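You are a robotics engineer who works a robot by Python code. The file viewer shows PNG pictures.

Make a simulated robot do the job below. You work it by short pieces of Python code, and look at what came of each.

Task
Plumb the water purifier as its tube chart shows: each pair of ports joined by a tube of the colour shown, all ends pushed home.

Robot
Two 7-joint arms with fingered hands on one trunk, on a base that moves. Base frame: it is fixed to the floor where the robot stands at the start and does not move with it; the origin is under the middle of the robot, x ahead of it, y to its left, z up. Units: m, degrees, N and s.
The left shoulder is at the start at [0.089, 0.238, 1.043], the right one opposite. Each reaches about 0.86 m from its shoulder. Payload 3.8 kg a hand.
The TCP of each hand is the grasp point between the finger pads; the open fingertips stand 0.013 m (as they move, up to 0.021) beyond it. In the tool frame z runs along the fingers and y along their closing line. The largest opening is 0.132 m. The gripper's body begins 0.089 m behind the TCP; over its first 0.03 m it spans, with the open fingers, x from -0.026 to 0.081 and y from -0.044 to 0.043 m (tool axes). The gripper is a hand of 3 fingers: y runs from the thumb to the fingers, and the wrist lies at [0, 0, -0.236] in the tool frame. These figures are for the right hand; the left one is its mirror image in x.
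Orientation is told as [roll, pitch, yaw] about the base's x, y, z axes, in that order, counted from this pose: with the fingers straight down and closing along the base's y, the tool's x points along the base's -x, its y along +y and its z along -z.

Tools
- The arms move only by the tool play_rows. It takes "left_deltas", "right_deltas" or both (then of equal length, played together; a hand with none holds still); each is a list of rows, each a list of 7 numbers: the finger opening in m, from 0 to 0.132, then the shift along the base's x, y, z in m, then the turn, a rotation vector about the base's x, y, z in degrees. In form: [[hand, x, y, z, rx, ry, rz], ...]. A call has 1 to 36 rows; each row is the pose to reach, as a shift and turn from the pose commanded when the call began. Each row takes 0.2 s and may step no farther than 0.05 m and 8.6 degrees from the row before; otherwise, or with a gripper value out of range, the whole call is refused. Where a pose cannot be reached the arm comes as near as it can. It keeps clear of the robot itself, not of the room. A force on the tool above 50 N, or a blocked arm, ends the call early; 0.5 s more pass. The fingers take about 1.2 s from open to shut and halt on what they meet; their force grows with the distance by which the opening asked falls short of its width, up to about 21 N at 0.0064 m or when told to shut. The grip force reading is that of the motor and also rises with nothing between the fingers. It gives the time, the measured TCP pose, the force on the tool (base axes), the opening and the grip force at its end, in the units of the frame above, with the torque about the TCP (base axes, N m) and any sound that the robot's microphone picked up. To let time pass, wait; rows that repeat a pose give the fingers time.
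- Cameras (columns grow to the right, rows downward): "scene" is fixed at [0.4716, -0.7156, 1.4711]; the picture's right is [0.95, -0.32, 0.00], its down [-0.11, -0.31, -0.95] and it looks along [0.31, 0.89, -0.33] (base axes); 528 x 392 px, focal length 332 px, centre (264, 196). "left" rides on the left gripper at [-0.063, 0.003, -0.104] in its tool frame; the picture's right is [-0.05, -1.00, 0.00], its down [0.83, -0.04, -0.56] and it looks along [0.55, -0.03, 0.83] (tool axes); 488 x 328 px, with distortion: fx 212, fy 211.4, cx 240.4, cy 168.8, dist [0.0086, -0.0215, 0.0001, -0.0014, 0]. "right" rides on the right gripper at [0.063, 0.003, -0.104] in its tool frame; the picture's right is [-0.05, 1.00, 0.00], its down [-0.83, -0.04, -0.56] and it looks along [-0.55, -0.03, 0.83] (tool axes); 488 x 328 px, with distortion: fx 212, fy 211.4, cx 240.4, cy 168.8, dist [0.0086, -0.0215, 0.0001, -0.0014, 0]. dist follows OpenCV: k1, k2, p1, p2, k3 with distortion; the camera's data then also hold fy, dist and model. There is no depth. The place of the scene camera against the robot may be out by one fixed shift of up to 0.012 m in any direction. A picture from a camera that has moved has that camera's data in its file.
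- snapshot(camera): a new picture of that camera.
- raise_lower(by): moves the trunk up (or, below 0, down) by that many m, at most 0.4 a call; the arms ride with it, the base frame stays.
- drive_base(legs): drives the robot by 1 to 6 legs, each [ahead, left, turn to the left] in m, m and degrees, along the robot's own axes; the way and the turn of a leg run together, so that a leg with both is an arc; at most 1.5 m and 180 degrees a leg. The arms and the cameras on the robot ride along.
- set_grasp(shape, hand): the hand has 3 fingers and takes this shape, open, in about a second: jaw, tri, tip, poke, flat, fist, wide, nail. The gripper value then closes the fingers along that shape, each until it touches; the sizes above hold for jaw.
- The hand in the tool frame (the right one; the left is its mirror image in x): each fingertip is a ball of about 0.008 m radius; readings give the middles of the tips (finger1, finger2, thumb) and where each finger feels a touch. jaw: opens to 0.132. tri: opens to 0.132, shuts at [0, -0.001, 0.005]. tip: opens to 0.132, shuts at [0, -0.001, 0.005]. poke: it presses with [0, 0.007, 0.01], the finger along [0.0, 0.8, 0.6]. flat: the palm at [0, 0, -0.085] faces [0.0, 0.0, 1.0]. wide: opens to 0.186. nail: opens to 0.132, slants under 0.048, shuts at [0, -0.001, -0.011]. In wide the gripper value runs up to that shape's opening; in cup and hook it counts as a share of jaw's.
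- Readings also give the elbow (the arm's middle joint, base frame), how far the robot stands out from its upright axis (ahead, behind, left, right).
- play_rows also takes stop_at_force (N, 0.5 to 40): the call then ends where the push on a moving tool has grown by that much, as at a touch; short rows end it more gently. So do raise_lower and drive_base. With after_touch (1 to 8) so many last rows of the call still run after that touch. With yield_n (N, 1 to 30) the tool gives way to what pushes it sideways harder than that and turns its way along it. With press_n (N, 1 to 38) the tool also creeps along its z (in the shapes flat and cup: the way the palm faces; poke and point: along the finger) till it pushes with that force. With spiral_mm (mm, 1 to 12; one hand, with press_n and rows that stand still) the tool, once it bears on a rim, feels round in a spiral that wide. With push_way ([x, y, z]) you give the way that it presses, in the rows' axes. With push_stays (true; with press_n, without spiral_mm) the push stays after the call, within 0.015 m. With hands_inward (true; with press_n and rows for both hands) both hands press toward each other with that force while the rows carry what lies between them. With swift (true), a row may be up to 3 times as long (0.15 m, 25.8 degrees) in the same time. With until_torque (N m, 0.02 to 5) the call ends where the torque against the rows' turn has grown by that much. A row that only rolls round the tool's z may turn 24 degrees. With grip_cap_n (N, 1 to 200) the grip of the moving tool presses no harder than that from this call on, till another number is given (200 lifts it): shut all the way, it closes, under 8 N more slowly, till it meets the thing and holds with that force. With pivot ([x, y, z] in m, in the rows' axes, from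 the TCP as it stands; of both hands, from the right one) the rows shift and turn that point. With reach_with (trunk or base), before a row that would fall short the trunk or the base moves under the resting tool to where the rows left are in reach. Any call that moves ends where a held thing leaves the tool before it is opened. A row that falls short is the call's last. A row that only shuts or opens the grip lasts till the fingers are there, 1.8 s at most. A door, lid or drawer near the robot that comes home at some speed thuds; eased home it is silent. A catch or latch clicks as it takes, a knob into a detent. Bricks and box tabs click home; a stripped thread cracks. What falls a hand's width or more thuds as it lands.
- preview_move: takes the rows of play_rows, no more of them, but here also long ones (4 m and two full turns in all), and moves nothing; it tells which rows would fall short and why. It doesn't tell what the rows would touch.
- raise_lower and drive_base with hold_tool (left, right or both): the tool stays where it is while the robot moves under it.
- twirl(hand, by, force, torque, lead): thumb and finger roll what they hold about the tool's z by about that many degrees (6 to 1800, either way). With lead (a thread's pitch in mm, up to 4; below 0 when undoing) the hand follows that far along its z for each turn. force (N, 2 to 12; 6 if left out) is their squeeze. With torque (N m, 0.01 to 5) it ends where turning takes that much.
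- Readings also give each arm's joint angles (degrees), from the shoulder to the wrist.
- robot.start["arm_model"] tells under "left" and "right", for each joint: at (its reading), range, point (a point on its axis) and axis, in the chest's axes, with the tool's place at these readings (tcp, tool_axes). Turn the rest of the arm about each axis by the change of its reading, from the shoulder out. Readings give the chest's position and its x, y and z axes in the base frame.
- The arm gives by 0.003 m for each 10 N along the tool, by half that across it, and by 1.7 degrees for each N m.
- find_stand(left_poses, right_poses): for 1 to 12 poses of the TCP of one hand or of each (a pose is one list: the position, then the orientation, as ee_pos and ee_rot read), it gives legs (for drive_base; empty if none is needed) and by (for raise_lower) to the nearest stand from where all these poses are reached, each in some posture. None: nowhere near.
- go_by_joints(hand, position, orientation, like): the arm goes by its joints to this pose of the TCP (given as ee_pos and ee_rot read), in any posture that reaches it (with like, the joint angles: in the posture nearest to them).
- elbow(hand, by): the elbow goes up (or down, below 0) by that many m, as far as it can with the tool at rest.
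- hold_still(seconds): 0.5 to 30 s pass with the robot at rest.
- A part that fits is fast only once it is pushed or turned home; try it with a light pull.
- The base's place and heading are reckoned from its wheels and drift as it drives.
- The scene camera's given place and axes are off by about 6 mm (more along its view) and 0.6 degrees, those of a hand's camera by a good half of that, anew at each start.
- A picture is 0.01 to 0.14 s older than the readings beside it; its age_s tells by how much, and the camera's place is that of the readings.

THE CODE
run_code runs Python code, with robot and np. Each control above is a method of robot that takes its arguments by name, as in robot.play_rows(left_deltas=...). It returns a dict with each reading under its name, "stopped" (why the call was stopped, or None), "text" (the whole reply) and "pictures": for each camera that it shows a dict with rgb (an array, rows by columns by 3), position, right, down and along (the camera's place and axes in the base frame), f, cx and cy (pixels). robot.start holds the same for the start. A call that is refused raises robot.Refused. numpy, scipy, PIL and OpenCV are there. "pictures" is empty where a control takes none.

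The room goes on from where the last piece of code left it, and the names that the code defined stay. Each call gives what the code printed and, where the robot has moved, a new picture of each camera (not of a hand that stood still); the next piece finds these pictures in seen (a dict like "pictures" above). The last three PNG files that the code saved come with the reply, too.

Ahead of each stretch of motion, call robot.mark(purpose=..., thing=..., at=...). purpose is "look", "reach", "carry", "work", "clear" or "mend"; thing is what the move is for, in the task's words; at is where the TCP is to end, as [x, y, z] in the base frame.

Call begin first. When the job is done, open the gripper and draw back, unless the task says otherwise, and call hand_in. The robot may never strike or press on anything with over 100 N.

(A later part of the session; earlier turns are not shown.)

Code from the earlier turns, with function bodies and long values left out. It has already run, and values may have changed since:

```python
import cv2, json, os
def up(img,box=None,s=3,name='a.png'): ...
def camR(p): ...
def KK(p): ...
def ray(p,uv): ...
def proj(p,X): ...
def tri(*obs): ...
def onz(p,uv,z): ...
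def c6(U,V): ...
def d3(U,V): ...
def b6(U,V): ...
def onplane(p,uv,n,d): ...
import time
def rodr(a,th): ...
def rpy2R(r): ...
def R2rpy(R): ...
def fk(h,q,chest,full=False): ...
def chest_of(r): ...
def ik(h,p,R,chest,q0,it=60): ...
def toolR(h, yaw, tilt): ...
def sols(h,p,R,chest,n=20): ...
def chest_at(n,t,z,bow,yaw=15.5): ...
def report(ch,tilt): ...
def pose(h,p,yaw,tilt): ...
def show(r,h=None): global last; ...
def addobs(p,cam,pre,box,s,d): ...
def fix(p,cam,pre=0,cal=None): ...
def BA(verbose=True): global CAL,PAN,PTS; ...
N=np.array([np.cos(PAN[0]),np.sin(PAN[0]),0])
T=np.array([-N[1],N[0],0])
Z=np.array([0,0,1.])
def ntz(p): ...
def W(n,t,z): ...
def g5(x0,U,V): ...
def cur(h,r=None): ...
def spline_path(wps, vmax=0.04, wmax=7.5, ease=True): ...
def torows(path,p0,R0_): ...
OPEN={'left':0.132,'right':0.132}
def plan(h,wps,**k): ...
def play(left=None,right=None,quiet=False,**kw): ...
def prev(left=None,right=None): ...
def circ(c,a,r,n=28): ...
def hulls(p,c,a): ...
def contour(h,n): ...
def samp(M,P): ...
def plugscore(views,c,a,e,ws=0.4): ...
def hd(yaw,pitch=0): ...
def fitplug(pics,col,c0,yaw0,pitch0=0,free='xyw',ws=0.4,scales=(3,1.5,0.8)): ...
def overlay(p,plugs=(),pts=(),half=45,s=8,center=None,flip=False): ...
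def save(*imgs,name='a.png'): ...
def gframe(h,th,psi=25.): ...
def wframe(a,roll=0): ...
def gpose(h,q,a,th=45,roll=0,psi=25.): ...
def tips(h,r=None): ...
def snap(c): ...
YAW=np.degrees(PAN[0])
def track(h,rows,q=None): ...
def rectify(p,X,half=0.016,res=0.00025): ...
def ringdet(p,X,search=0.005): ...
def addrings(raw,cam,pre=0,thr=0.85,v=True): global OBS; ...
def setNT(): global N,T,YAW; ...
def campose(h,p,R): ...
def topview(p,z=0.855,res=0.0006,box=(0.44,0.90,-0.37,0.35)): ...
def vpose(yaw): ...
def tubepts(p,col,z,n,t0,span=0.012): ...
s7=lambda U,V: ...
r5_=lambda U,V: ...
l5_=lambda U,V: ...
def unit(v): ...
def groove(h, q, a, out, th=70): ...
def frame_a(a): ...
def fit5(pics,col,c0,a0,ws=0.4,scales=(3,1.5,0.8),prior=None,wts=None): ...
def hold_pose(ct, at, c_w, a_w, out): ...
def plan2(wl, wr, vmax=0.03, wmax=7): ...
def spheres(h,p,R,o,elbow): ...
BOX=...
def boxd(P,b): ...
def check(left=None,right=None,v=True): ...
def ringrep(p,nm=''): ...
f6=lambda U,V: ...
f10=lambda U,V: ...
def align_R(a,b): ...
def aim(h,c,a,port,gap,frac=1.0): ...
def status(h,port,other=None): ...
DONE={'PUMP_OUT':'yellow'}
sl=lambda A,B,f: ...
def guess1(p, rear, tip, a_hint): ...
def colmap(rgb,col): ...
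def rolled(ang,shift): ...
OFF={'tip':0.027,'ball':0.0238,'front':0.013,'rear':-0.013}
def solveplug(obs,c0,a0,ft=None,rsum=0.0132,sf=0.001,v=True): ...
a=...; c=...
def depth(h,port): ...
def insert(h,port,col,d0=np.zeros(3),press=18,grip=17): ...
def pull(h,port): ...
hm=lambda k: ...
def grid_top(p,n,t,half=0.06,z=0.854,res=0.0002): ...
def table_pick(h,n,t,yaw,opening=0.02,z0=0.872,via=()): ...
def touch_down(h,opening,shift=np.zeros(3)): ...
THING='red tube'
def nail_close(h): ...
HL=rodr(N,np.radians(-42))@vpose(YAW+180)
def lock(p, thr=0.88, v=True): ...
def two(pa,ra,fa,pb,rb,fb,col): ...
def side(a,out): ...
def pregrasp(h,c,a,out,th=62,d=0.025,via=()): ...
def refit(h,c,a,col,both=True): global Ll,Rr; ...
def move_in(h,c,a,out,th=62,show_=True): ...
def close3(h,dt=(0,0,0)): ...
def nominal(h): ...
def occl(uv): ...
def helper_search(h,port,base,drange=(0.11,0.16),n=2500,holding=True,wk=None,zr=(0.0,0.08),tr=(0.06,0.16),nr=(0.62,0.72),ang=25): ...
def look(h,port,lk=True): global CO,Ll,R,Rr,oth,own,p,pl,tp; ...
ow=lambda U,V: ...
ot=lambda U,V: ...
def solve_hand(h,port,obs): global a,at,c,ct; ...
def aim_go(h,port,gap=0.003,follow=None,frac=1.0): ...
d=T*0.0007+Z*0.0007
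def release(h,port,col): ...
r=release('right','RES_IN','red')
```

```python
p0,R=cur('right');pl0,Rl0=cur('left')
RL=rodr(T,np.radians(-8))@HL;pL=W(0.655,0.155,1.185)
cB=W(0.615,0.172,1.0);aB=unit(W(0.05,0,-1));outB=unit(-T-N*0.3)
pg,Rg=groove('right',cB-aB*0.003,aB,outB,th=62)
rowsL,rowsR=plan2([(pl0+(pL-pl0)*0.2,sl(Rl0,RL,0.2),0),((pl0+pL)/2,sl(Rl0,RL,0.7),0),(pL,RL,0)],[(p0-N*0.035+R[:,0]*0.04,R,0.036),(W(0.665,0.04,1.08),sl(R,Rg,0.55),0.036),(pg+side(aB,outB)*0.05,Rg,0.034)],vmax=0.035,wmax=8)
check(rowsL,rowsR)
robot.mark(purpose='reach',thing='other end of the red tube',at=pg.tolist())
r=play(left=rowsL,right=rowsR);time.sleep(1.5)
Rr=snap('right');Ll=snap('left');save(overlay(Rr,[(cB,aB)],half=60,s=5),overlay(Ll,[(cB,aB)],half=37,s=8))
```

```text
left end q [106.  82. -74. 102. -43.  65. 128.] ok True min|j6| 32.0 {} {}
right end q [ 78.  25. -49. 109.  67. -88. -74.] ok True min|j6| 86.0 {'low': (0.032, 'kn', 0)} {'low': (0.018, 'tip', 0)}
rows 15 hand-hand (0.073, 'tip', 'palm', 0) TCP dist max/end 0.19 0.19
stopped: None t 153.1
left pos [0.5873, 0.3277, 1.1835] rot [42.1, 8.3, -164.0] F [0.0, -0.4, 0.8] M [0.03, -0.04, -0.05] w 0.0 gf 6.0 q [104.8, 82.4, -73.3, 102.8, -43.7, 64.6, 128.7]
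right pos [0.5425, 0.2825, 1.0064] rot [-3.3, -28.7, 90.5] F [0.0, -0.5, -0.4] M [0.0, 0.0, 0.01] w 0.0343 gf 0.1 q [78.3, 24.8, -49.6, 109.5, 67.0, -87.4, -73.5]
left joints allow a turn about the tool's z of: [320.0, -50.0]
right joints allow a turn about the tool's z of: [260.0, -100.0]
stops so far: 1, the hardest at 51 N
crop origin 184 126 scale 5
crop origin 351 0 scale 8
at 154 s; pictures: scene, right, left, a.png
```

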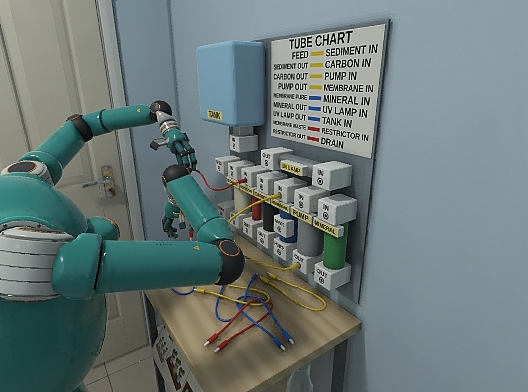

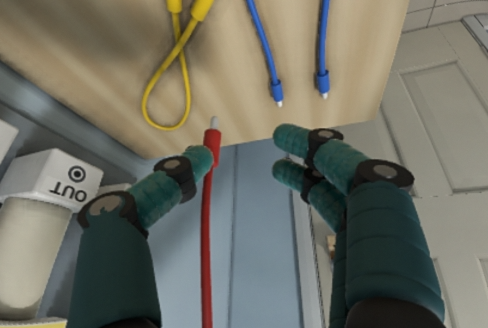

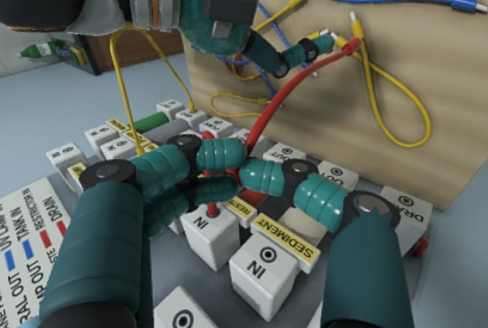

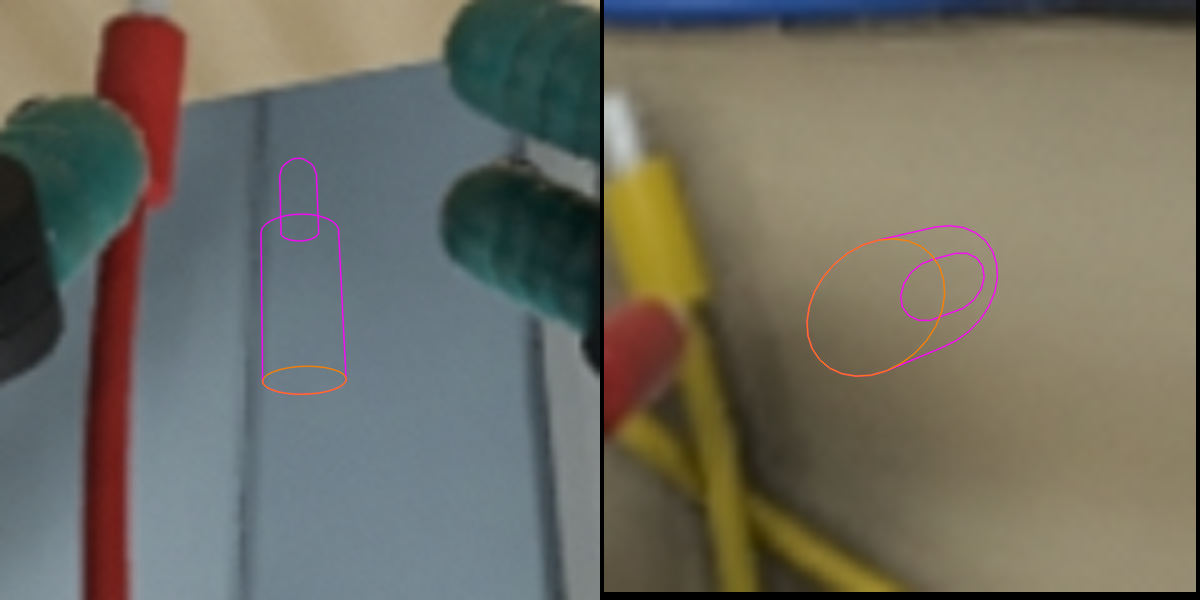

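```python
cB,aB=two(Rr,(210,164),(213,134),Ll,(347,50.5),(356,43),'red')
save(overlay(Rr,[(cB,aB)],half=30,s=8),overlay(Ll,[(cB,aB)],half=24,s=10),name='b.png')
pg,Rg=groove('right',cB-aB*0.003,aB,outB,th=62)
rows=plan('right',[(pg+side(aB,outB)*0.022,Rg,0.028),(pg,Rg,0.02)],vmax=0.02);check(None,rows)
```

```text
tri err [0.0007, 0.0007] [0.0007, 0.0007] len 0.0251 c [0.6288 0.1363 0.9832] a [-0.067  -0.0916 -0.9935] 0.276
crop origin 181 118 scale 8
crop origin 327 22 scale 10
right end q [ 82.  20. -51.  93.  73. -89. -81.] ok True min|j6| 88.0 {} {}
rows 4 hand-hand (0.035, 'tip', 'body', 3) TCP dist max/end 0.196 0.196
at 154 s; pictures: b.png
```

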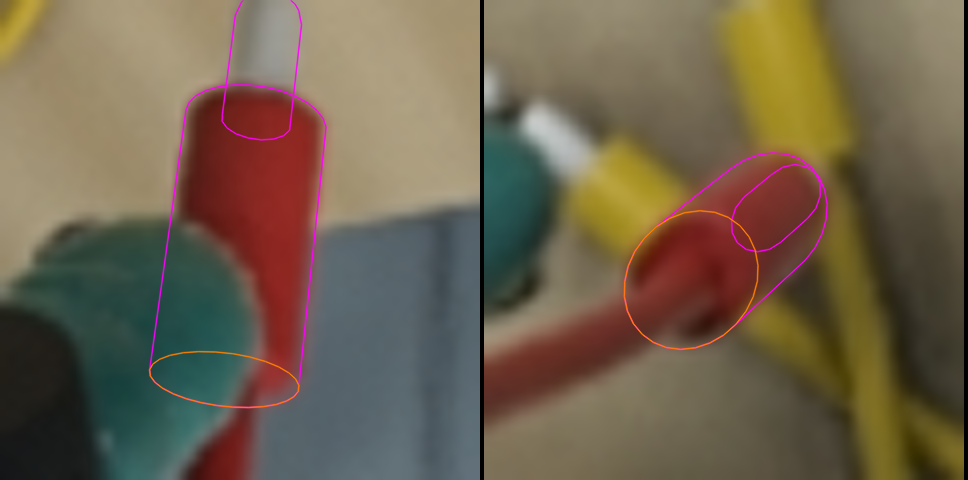

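```python
def show_grasp(h,c,a):
    own=snap(h);oth=snap('left' if h=='right' else 'right');tp=tips(h);p,R=cur(h)
    c2,a2,s=fit5([own,oth],THING.split()[0],c,a,scales=(1.5,0.8),ws=0.25,prior=lambda cc,aa:np.sum((aa-a)**2)*1.0)
    ctt,att=R.T@(c2-p),R.T@a2;k=(0.0045-ctt[2])/att[2];print('plug in tool',ctt,att,'axis at tips',(ctt+att*k)[:2],'s',round(k,4),s)
    def rings(o,pic,cen,half,s):
        x0,y0=int(cen[0])-half,int(cen[1])-half;o=np.ascontiguousarray(o)
        for t in tp:
            d=unit(t-pic['position']);q=proj(pic,circ(t,d,0.0075));cv2.polylines(o,[np.round((q-[x0,y0])*s).astype(np.int32)],True,(0,255,0),1,cv2.LINE_AA)
        return o
    c1=(245,150);cc=proj(oth,c2)[0]
    save(rings(overlay(own,[(c2,a2)],half=45,s=6,center=c1),own,c1,45,6),rings(overlay(oth,[(c2,a2)],half=27,s=10,center=cc),oth,cc,27,10))
r=play(right=rows);show_grasp('right',cB,aB)
```

```text
stopped: None t 154.8
right pos [0.5698, 0.3007, 0.9896] rot [2.5, -21.7, 88.4] F [0.1, 0.9, 0.2] M [-0.04, -0.02, -0.03] w 0.0237 gf 0.1 q [82.1, 20.2, -50.6, 93.3, 73.3, -89.1, -81.1]
right joints allow a turn about the tool's z of: [270.0, -90.0]
stops so far: 1, the hardest at 51 N
plug in tool [0.0001 0.004  0.008 ] [0.4418 0.0039 0.8971] axis at tips [-0.0017  0.004 ] s -0.0039 0.27
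crop origin 200 105 scale 6
crop origin 326 17 scale 10
at 155 s; pictures: scene, right, a.png
```

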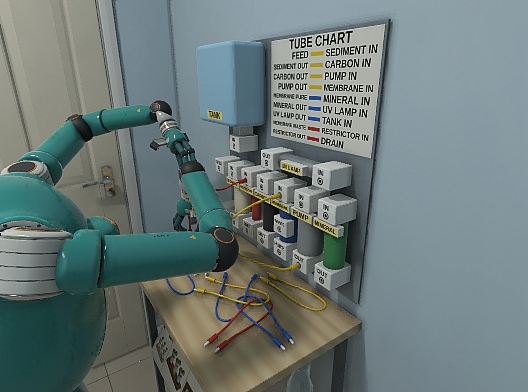

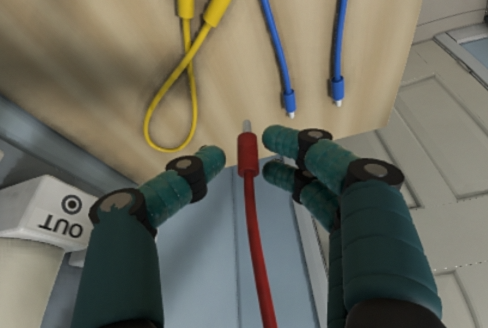

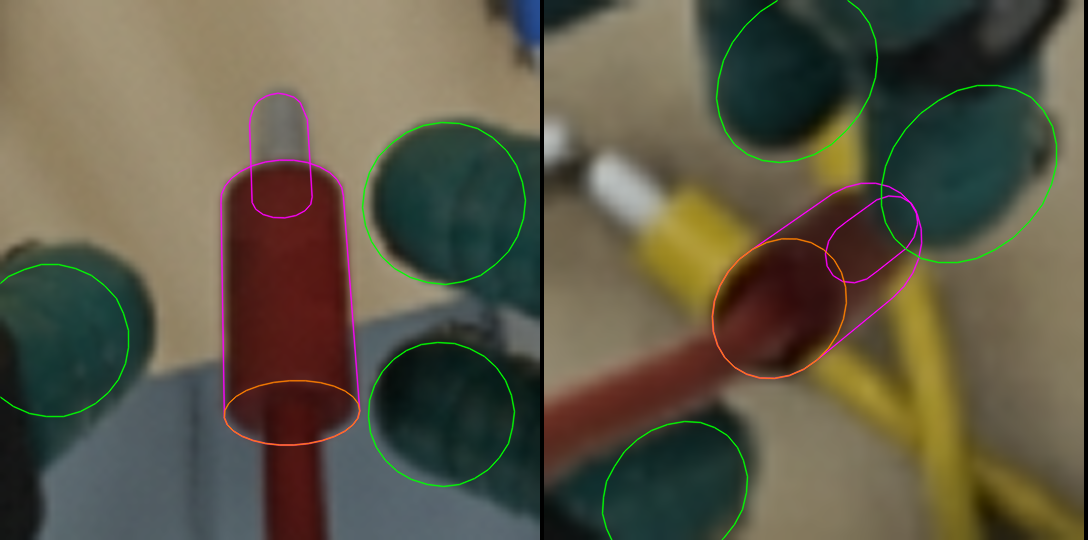

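```python
print(THING, DONE, OPEN)
show_grasp('right',cB,aB)
```

```text
red tube {'PUMP_OUT': 'yellow', 'MEM_IN': 'yellow', 'RES_IN': 'red'} {'left': 0.0, 'right': 0.02}
plug in tool [0.0001 0.004  0.0081] [0.4336 0.01   0.901 ] axis at tips [-0.0017  0.004 ] s -0.004 0.298
crop origin 200 105 scale 6
crop origin 326 17 scale 10
at 155 s; pictures: a.png
```

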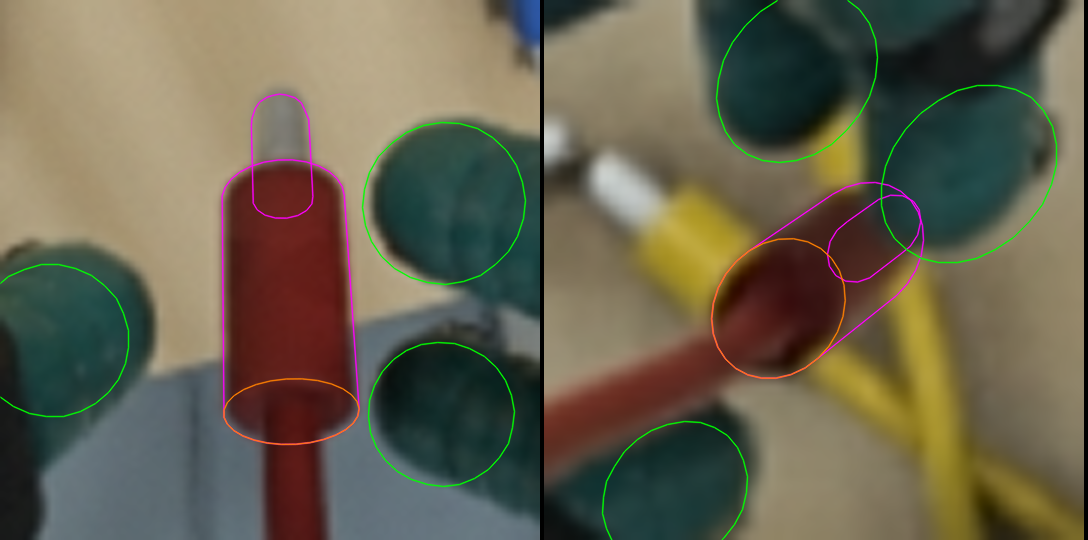

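```python
print({k:ntz(v).round(4).tolist() for k,v in PTS.items()})
S=snap('scene');up(S['rgb'],None,2.5,'s.png')
```

```text
{'FEED': [0.8031, 0.2552, 1.1497], 'SED_IN': [0.8031, 0.165, 1.1481], 'RES_IN': [0.8031, 0.0686, 1.1488], 'CAR_IN': [0.8031, -0.0211, 1.1508], 'MEM_IN': [0.8031, -0.1118, 1.1493], 'PUMP_IN': [0.8031, -0.2016, 1.1496], 'MIN_IN': [0.8031, -0.2919, 1.1503], 'DRAIN': [0.8031, 0.2551, 0.9703], 'SED_OUT': [0.8031, 0.1591, 0.9698], 'RES_OUT': [0.8031, 0.0682, 0.9698], 'CAR_OUT': [0.8031, -0.0215, 0.9702], 'MEM_PURE': [0.8031, -0.1113, 0.97], 'PUMP_OUT': [0.8031, -0.2014, 0.9697], 'MIN_OUT': [0.8031, -0.2915, 0.9698], 'MEM_WASTE': [0.8031, -0.1111, 1.0453], 'UV_OUT': [0.8031, -0.0459, 1.231], 'UV_IN': [0.8031, -0.2672, 1.2296], 'TANK_IN': [0.8031, 0.139, 1.2509], 'BA1': [0.657, -0.3211, 0.8575], 'BA2': [0.684, -0.3171, 0.8571], 'BC1': [0.5851, 0.2317, 0.861], 'FL': [0.4611, 0.3212, 0.8471], 'RA1': [0.5152, -0.204, 0.8564], 'RA2': [0.5235, -0.2386, 0.8568], 'RB1': [0.5033, -0.0459, 0.8583], 'RB2': [0.5427, -0.0517, 0.8578], 'YA1': [0.7779, -0.0537, 0.8604], 'YA2': [0.8114, -0.0467, 0.86], 'YB1': [0.631, 0.0473, 0.8586], 'YB2': [0.566, 0.0059, 0.8582], 'YC1': [0.7948, 0.1674, 0.855], 'YC2': [0.7749, 0.1258, 0.8554], 'YD1': [0.6153, 0.0831, 0.8566], 'YD2': [0.638, 0.07, 0.8594]}
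at 155 s; pictures: s.png
```

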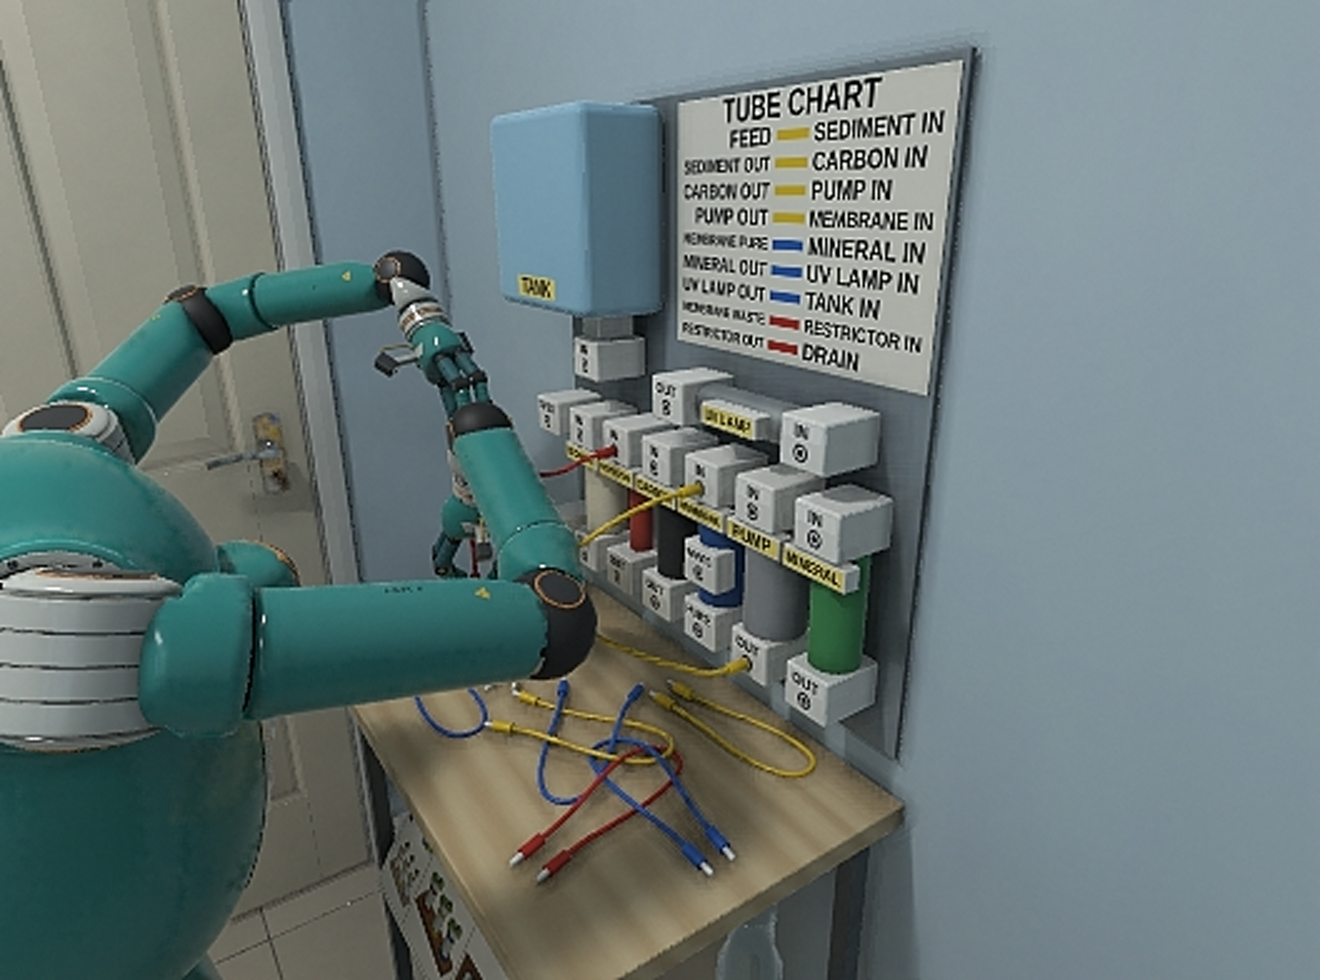

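```python
for h in ('left','right'):
    p,R=cur(h);print(h,ntz(p),'x',ntz(R[:,0]).round(2),'y',ntz(R[:,1]).round(2),'z',ntz(R[:,2]).round(2),last[h+'_joint angles'])
print(BOX)
```

```text
left [0.6547 0.1546 1.1832] x [0.99 0.   0.14] y [-0.09 -0.74  0.66] z [ 0.11 -0.67 -0.73] [104.8, 82.4, -73.2, 102.9, -43.7, 64.6, 128.6]
right [0.6303 0.1336 0.9896] x [-0.28 -0.89 -0.37] y [-0.96  0.28  0.04] z [ 0.07  0.37 -0.93] [82.1, 20.2, -50.6, 93.3, 73.3, -89.1, -81.1]
{'table': ([0.46, -0.365, 0.8], [0.9, 0.325, 0.8505]), 'low': ([0.803, -0.325, 0.952], [0.9, 0.29, 1.29]), 'wall': ([0.875, -0.6, 0], [1.0, 0.6, 2]), 'tank': ([0.765, 0.05, 1.3], [0.9, 0.24, 1.56])}
at 155 s; pictures: none, as the robot has not moved
```

```python
ct,at=nominal('right');port='MEM_WASTE'
for o_ in [-Z,unit(-Z-0.4*T),unit(-Z+0.3*T)]:
    pe,Re=hold_pose(ct,at,PTS[port]-N*(0.027+0.014),N,('right',o_))
    p0,R0r=cur('right')
    pm=W(0.64,0.02,1.03);Rm=sl(R0r,Re,0.55)
    rows=plan('right',[(pm,Rm,0),(pe-N*0.05,Re,0),(pe,Re,0)],vmax=0.03,wmax=8)
    print(ntz(o_).round(2));check(right=rows);prev(right=rows)
wk=spheres('right',pe,Re,0,pe+Re@[0,0,-0.236])
for base in [HL,rodr(N,np.radians(-70))@vpose(YAW+180)]:
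    hs=helper_search('left',port,base,holding=False,wk=wk,zr=(-0.01,0.05),tr=(0.11,0.18),nr=(0.66,0.74),drange=(0.11,0.18))
```

```text
[ 0.  0. -1.]
right end q [ 35.  34. -48. 112. -66. -62.  -0.] ok True min|j6| 62.0 {} {}
rows 17 hand-hand (0.052, 'tip', 'body', 0) TCP dist max/end 0.319 0.319
17 rows: every row is in reach
right fingertips at the last pose, as now bent (base frame): [[0.76, 0.118, 1.035], [0.751, 0.115, 1.058], [0.764, 0.079, 1.046]]
[ 0.   -0.37 -0.93]
right end q [ 40.  44. -55. 115. -61. -61. -15.] ok True min|j6| 61.0 {} {}
rows 16 hand-hand (0.052, 'tip', 'body', 0) TCP dist max/end 0.319 0.319
16 rows: every row is in reach
right fingertips at the last pose, as now bent (base frame): [[0.761, 0.113, 1.03], [0.751, 0.118, 1.051], [0.764, 0.081, 1.054]]
[-0.    0.29 -0.96]
right end q [ 32.  25. -43. 110. -69. -61.  10.] ok True min|j6| 61.0 {'table': (0.035, 'arm', 17)} {}
rows 18 hand-hand (0.052, 'tip', 'body', 0) TCP dist max/end 0.319 0.319
18 rows: every row is in reach
right fingertips at the last pose, as now bent (base frame): [[0.759, 0.12, 1.04], [0.752, 0.112, 1.062], [0.764, 0.081, 1.039]]
helper [0.7345 0.0541 1.0473] z [ 0.2  -0.61 -0.77] clear 28 view 61 [[103.0, 80.0], [109.0, 102.0], [115.0, 123.0]] [102.  61. -86.  96. -62.  44. 149.]
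helper [0.7353 0.0572 1.0835] z [ 0.23 -0.86 -0.45] clear 34 view 64 [[205.0, 65.0], [203.0, 83.0], [202.0, 101.0]] [ 88.  67. -75.  99. -40.  31. 130.]
at 155 s; pictures: scene
```

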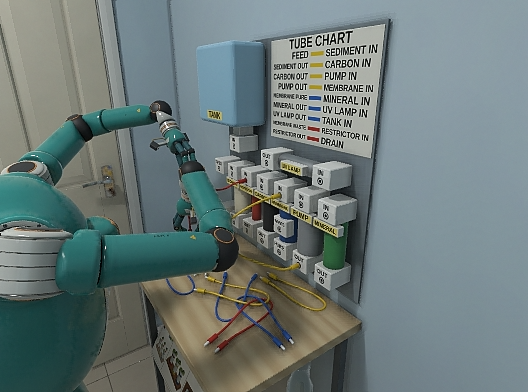

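```python
pe,Re=hold_pose(ct,at,PTS[port]-N*(0.027+0.014),N,('right',unit(-Z-0.2*T)))
wk=spheres('right',pe,Re,0,pe+Re@[0,0,-0.236])
hs=helper_search('left',port,rodr(N,np.radians(-72))@vpose(YAW+180),holding=False,wk=wk,zr=(-0.035,-0.01),tr=(0.13,0.18),nr=(0.68,0.73),drange=(0.11,0.19),ang=15,n=800)
robot.mark(purpose='reach',thing='second end of the red tube',at=cB.tolist())
close3('right',(-0.0025,0.003,0.001))
```

```text
helper [0.7264 0.0631 1.0141] z [ 0.17 -0.97 -0.16] clear 27 view 64 [[192.0, 74.0], [189.0, 91.0], [186.0, 108.0]] [ 64.  60. -63.  91. -14.  36.  99.]
stopped: None t 156.5
right pos [0.5665, 0.3026, 0.9904] rot [2.5, -21.7, 88.2] F [-0.3, -0.1, 0.1] M [0.0, 0.02, 0.0] w 0.0058 gf 7.6 q [82.4, 19.7, -50.7, 93.1, 73.1, -89.1, -80.6]
left_mean force: [-0.61, -0.05, -0.23]
right_mean force: [0.3, 0.09, 0.27]
right_touch: [[0.0072, 0.0052, 0.0064], [-0.0074, 0.0042, 0.0027], [0.0014, -0.0054, 0.0027]]
right joints allow a turn about the tool's z of: [270.0, -90.0]
stops so far: 1, the hardest at 51 N
[[0.0124, 0.0092, 0.005], [-0.0119, 0.008, 0.0045], [-0.0003, -0.0125, 0.0032]]
crop origin 201 111 scale 7
at 157 s; pictures: scene, right, a.png
```

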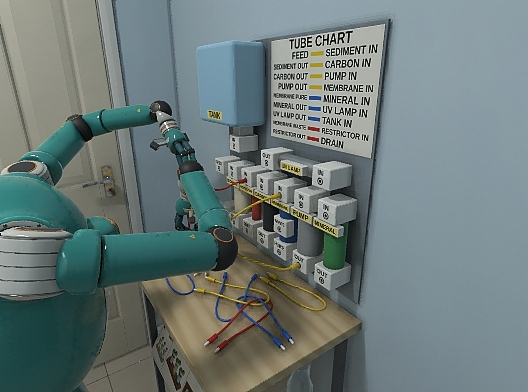

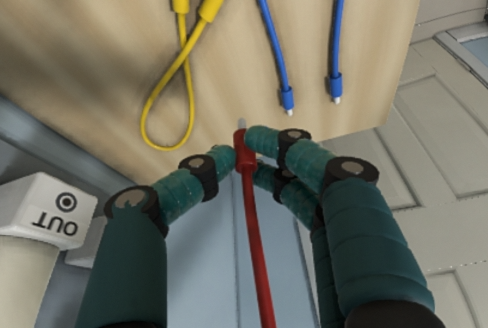

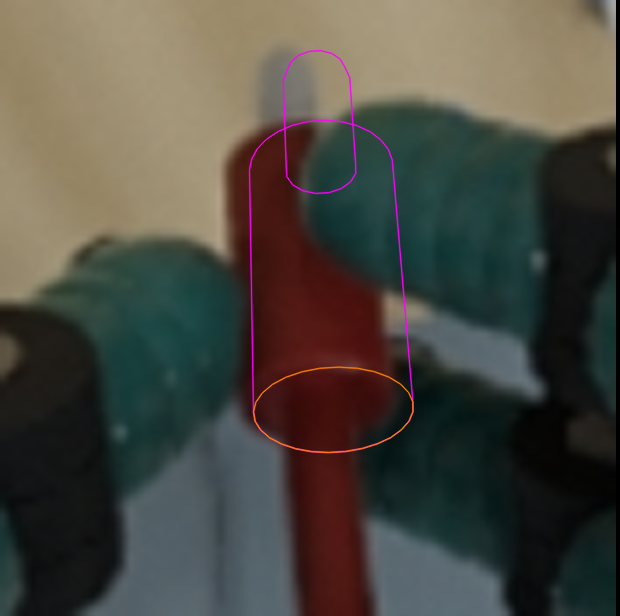

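```python
pL,RL=cur('left');p0,R0r=cur('right')
wl=[(pL-RL[:,2]*0.004,RL,0.032),(pL-RL[:,2]*0.04,RL,0.032),(W(0.68,0.20,1.12),sl(RL,hs[1],0.55),0.01),(W(0.71,0.14,1.03),hs[1],0.0),(hs[0],hs[1],0.0)]
wr=[(p0,R0r,0),(p0+W(0.0,-0.02,0.01),sl(R0r,Re,0.1),0),(W(0.645,0.0,1.03),sl(R0r,Re,0.6),0),(pe-N*0.055+T*0.015,Re,0),(pe,Re,0)]
L_,R_=plan2(wl,wr,vmax=0.035,wmax=8)
L_=[[0.03,0,0,0,0,0,0]]+[[max(r[0],0.03) if i<2 else r[0]]+r[1:] for i,r in enumerate(L_)];R_=[[0,0,0,0,0,0,0]]+R_
check(L_,R_);r=prev(L_,R_)
```

```text
left end q [ 68.  62. -70.  91.  -6.  35.  93.] ok True min|j6| 35.0 {} {}
right end q [ 38.  39. -52. 113. -64. -61.  -7.] ok True min|j6| 61.0 {} {}
rows 18 hand-hand (0.027, 'tip', 'body', 0) TCP dist max/end 0.231 0.182
18 rows: every row is in reach
left fingertips at the last pose, as now bent (base frame): [[0.668, 0.263, 1.023], [0.69, 0.273, 1.02], [0.674, 0.27, 1.007]]
right fingertips at the last pose, as now bent (base frame): [[0.763, 0.107, 1.033], [0.754, 0.108, 1.056], [0.762, 0.087, 1.048]]
at 157 s; pictures: scene
```

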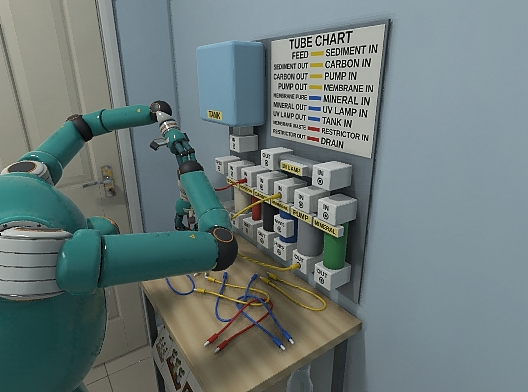

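```python
robot.mark(purpose='carry',thing='red tube to MEMBRANE WASTE',at=pe.tolist())
r=play(left=L_,right=R_);print(r['right_fingertips'])
look('right',port)
```

```text
stopped: None t 161.4
left pos [0.6794, 0.2613, 1.0142] rot [80.4, -13.4, -151.9] F [1.3, -0.4, 0.1] M [0.06, 0.0, -0.02] w 0.0 gf 5.9 q [68.6, 61.7, -70.3, 91.1, -5.5, 35.5, 92.6]
right pos [0.7568, 0.0969, 1.0443] rot [-149.5, -66.6, 167.6] F [-0.2, -0.4, 0.4] M [0.0, 0.02, -0.04] w 0.0035 gf 7.1 q [36.7, 38.7, -50.5, 113.6, -63.9, -59.9, -8.4]
right_touch: [[0.0055, 0.0054, 0.0075], [-0.0069, 0.0056, 0.0034], [0.0011, -0.0033, 0.0042]]
left joints allow a turn about the tool's z of: [300.0, -120.0]
right joints allow a turn about the tool's z of: [230.0, -220.0]
stops so far: 1, the hardest at 51 N
[[0.0112, 0.0076, 0.0047], [-0.0119, 0.008, 0.0045], [0.0008, -0.0116, 0.0033]]
ring seen off by [-1.  -1.1]
lock 4 [-0.1 -0.3  0.3 -0.6  0.3  0.1]
pred tip [-0.0138  0.002   0.0014] [1.     0.0025 0.0004] F [-0.3 -0.3  0.4]
crop origin 205 110 scale 8
crop origin 157 59 scale 10
at 162 s; pictures: scene, right, left, a.png
```

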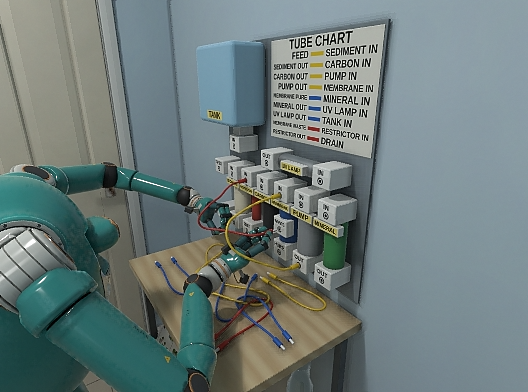

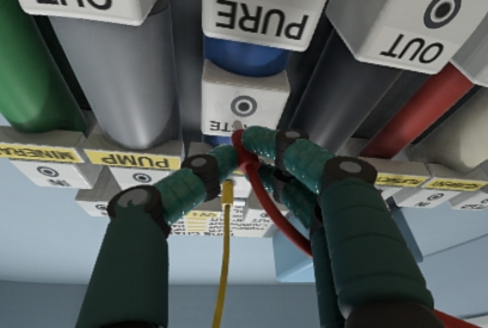

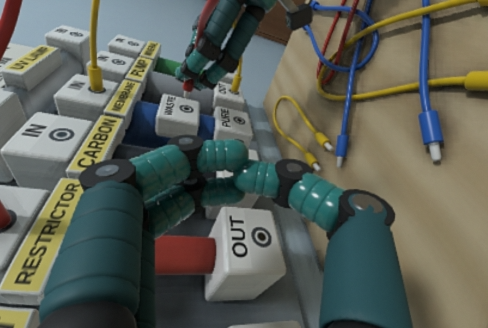

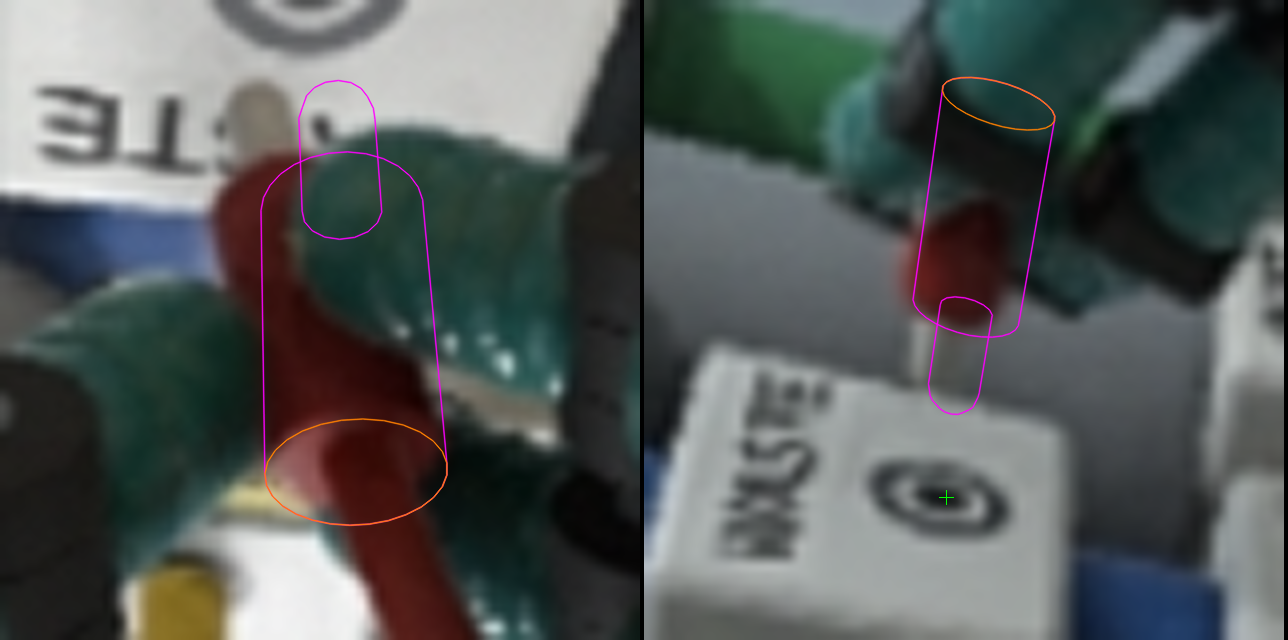

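```python
print(OFF)
solve_hand('right',port,[(own,'ball',ow(261,113),0.4),(own,'rear',ow(353,463),0.7),(own,'front',ow(293,207),1.0),(oth,'front',ot(951,302),0.5),(oth,'axis',ot(937,370),0.5)])
```

```text
{'tip': 0.027, 'ball': 0.0238, 'front': 0.013, 'rear': -0.013}
res [ 0.2  0.7 -0.2 -0.5 -1.  -0.2  0.5  0.3  0.9  0.2 -1.5  0.1]
auto shift [-0.0005  0.0005  0.    ] 0.161
in hand [0.0008 0.0006 0.01  ] [ 0.3551 -0.1659  0.92  ] dir [ 0.9865 -0.1624  0.0224] tip [-0.0123 -0.0047  0.0033]
crop origin 205 110 scale 8
crop origin 157 59 scale 10
at 162 s; pictures: a.png
```

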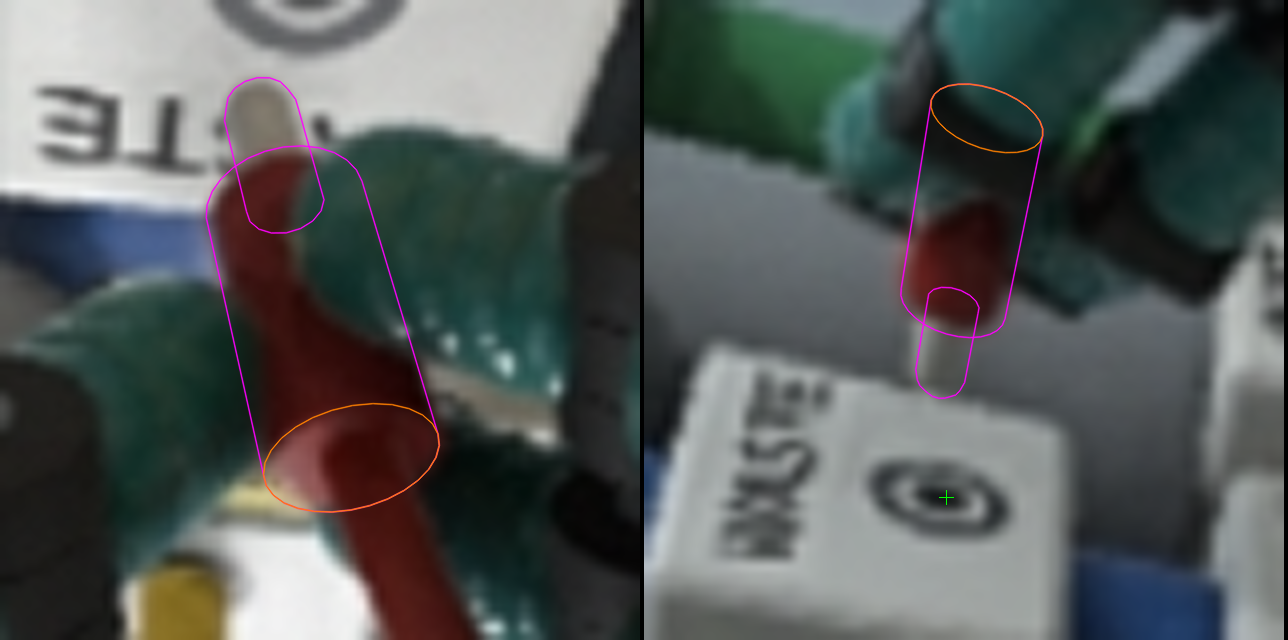

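```python
aim_go('right',port,gap=0.003)
```

```text
stopped: None t 164.8
right pos [0.7662, 0.0989, 1.0404] rot [-148.7, -67.6, 176.3] F [-0.5, 0.9, 0.8] M [-0.02, -0.04, -0.02] w 0.0034 gf 7.3 q [37.6, 45.2, -50.7, 112.8, -63.6, -50.2, 2.0]
right_touch: [[0.0058, 0.0043, 0.0067], [-0.0078, 0.0052, 0.003], [0.0006, -0.0044, 0.0055]]
right joints allow a turn about the tool's z of: [320.0, -230.0]
stops so far: 1, the hardest at 51 N
[[0.0112, 0.0076, 0.0047], [-0.0119, 0.008, 0.0045], [0.0001, -0.0109, 0.0031]]
lock 4 [ 0.3 -0.1  0.3 -0.6 -0.   0.2]
pred tip [-0.0027  0.0007 -0.0013] [1.     0.0015 0.0041] F [-0.2  1.   0.8]
crop origin 205 110 scale 8
crop origin 157 68 scale 10
at 165 s; pictures: scene, right, a.png
```

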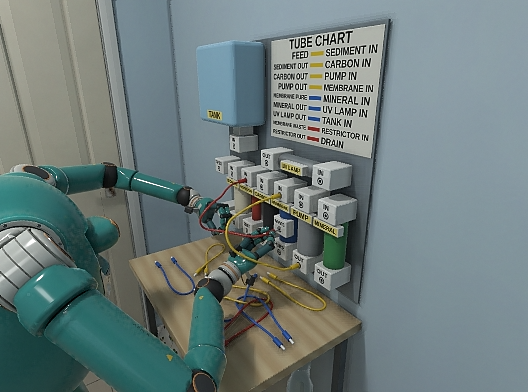

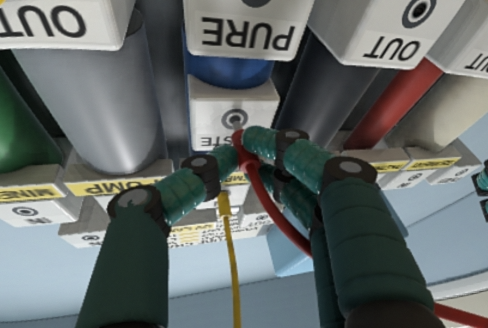

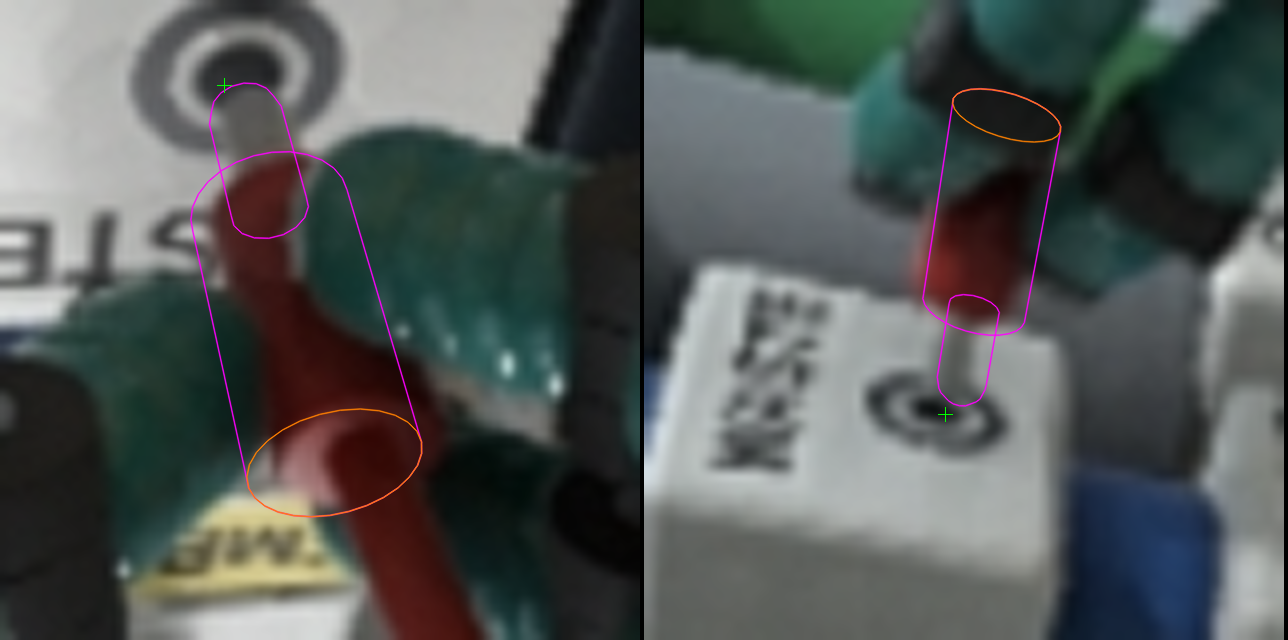

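```python
r=robot.snapshot(camera='right');print([k for k in r.keys()][:40])
print(r.get('right_ee_pos'),last['right_ee_pos'],r.get('right_ee_rot'),last['right_ee_rot'])
look('right',port,lk=False)
```

```text
['stopped', 'text', 'taken', 'pictures']
None [0.7662, 0.0989, 1.0404] None [-148.7, -67.6, 176.3]
lock 4 [ 0.3 -0.2  0.3 -0.6 -0.   0.2]
pred tip [-0.0027  0.0007 -0.0013] [1.     0.0015 0.0041] F [-0.2  1.   0.8]
crop origin 205 110 scale 8
crop origin 157 68 scale 10
at 165 s; pictures: a.png
```

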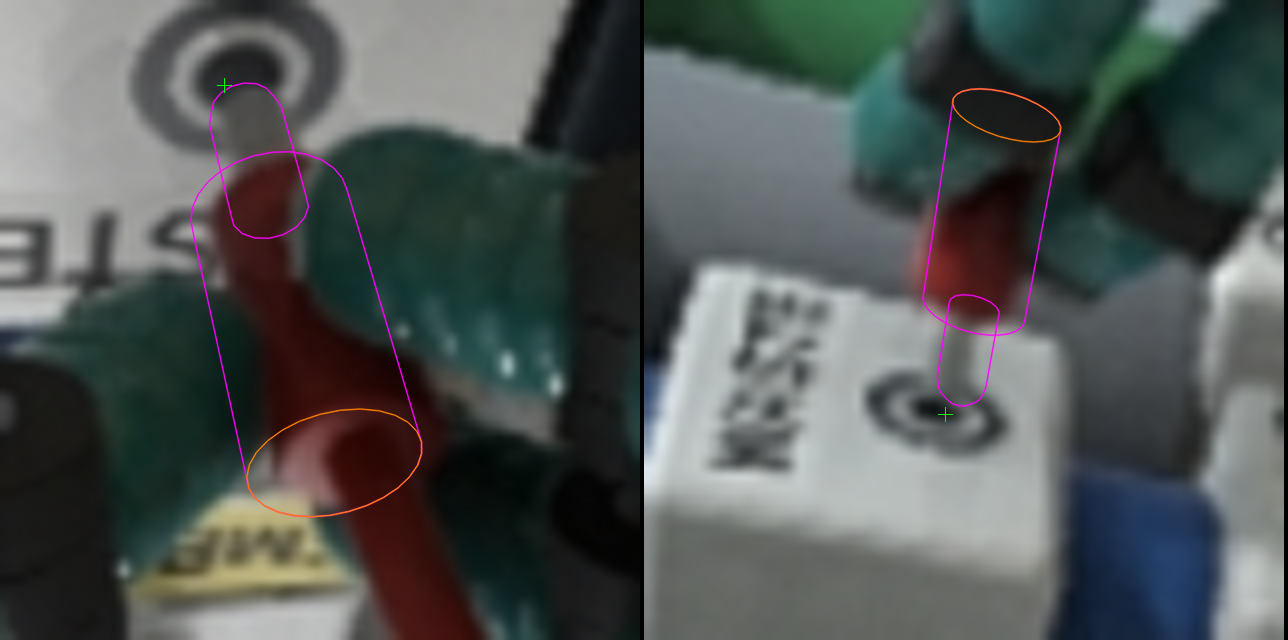

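```python
Pt=tri((own,ow(239,77)),(oth,ot(935,410)));print('port',ntz(Pt[0]),Pt[1],ntz(PTS[port]))
solve_hand('right',port,[(own,'ball',ow(252,119),0.4),(own,'rear',ow(360,461),0.7),(own,'front',ow(293,212),1.0),(oth,'front',ot(967,299),0.5),(oth,'axis',ot(957,372),0.5)])
print('tip vs seen port',ntz(c+a*0.027-Pt[0]))
```

```text
port [ 0.8032 -0.1112  1.0447] [0.0012, 0.0012] [ 0.8031 -0.1121  1.0442]
res [ 0.2  1.4 -0.4 -0.1 -1.6 -0.   1.6  2.1  1.1 -0.5 -1.9  0.6]
auto shift [-0.0005  0.0005  0.    ] 0.138
in hand [0.001  0.0018 0.01  ] [ 0.3393 -0.1981  0.9196] dir [ 0.9993 -0.0276  0.0249] tip [-0.0029  0.0011 -0.0011]
crop origin 205 110 scale 8
crop origin 157 68 scale 10
tip vs seen port [-0.0029  0.0002 -0.0017]
at 165 s; pictures: a.png
```

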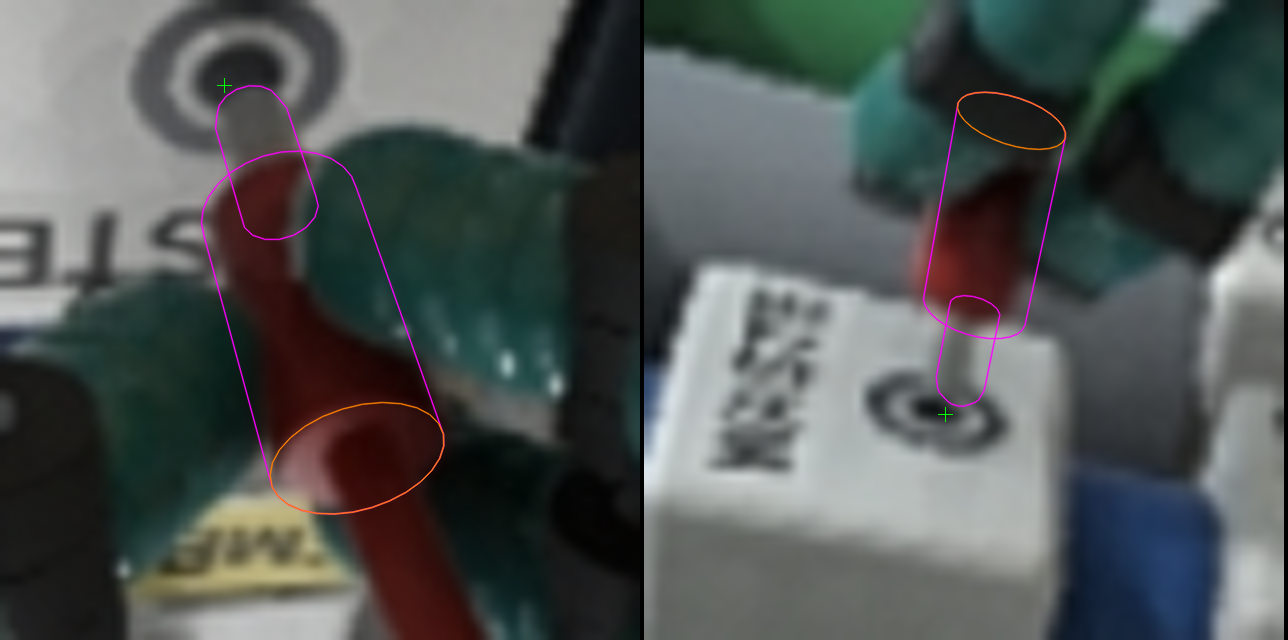

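```python
ok=insert('right',port,'red',d0=W(0,-0.0002,0.0013),press=21,grip=19);print(ok)
look('right',port,lk=False)
```

```text
stopped: stopped in row 5 (right hand): the force on the tool changed by as much as was asked; the commanded pose now lies on the row's line, as far along as the tool got t 166.4
right pos [0.7768, 0.1021, 1.0438] rot [-148.5, -67.7, 176.0] F [2.3, 0.3, -1.0] M [-0.01, 0.05, -0.04] w 0.003 gf 9.7 q [38.6, 44.6, -50.2, 110.9, -63.2, -49.2, 2.4]
right_touch: [[0.0073, 0.005, 0.0069], [-0.0064, 0.005, 0.0023], [0.0008, -0.0038, 0.004]]
right joints allow a turn about the tool's z of: [320.0, -230.0]
stops so far: 1, the hardest at 51 N
stopped in row 5 (right hand): the force on the tool changed by as much as was asked; the commanded pose now lies on the row's line, as far along as the tool got
depth [0.0082 0.0012 0.0022] [[0.0112, 0.0076, 0.0047], [-0.0119, 0.008, 0.0045], [0.0001, -0.0109, 0.0031]]
stopped: None t 168.1
right pos [0.7795, 0.1031, 1.043] rot [-148.5, -67.6, 176.5] F [-17.6, -7.9, -0.3] M [-0.02, 0.11, 0.07] w 0.0048 gf 19.7 q [39.1, 44.4, -50.0, 109.5, -63.5, -48.0, 3.4]
left_mean force: [-0.12, 0.06, -0.02]
right_mean force: [-13.66, -5.94, -1.61]
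right_touch: [[0.0074, 0.0064, 0.0091], [-0.0069, 0.0066, 0.0008], [-0.0006, -0.0021, 0.0036]]
right joints allow a turn about the tool's z of: [330.0, -230.0]
stops so far: 1, the hardest at 51 N
depth [0.011  0.0017 0.0015] [[0.0112, 0.0076, 0.0047], [-0.0119, 0.0066, 0.0052], [0.0007, -0.0086, 0.0022]]
NO SNAP
False
lock 3 [-0.3 -1.3  0.7 -0.1  0.   0.2]
pred tip [0.011  0.0017 0.0015] [ 0.9995 -0.0208  0.0245] F [-19.1  -2.8  -0.3]
crop origin 205 110 scale 8
crop origin 155 79 scale 10
at 168 s; pictures: scene, right, a.png
```

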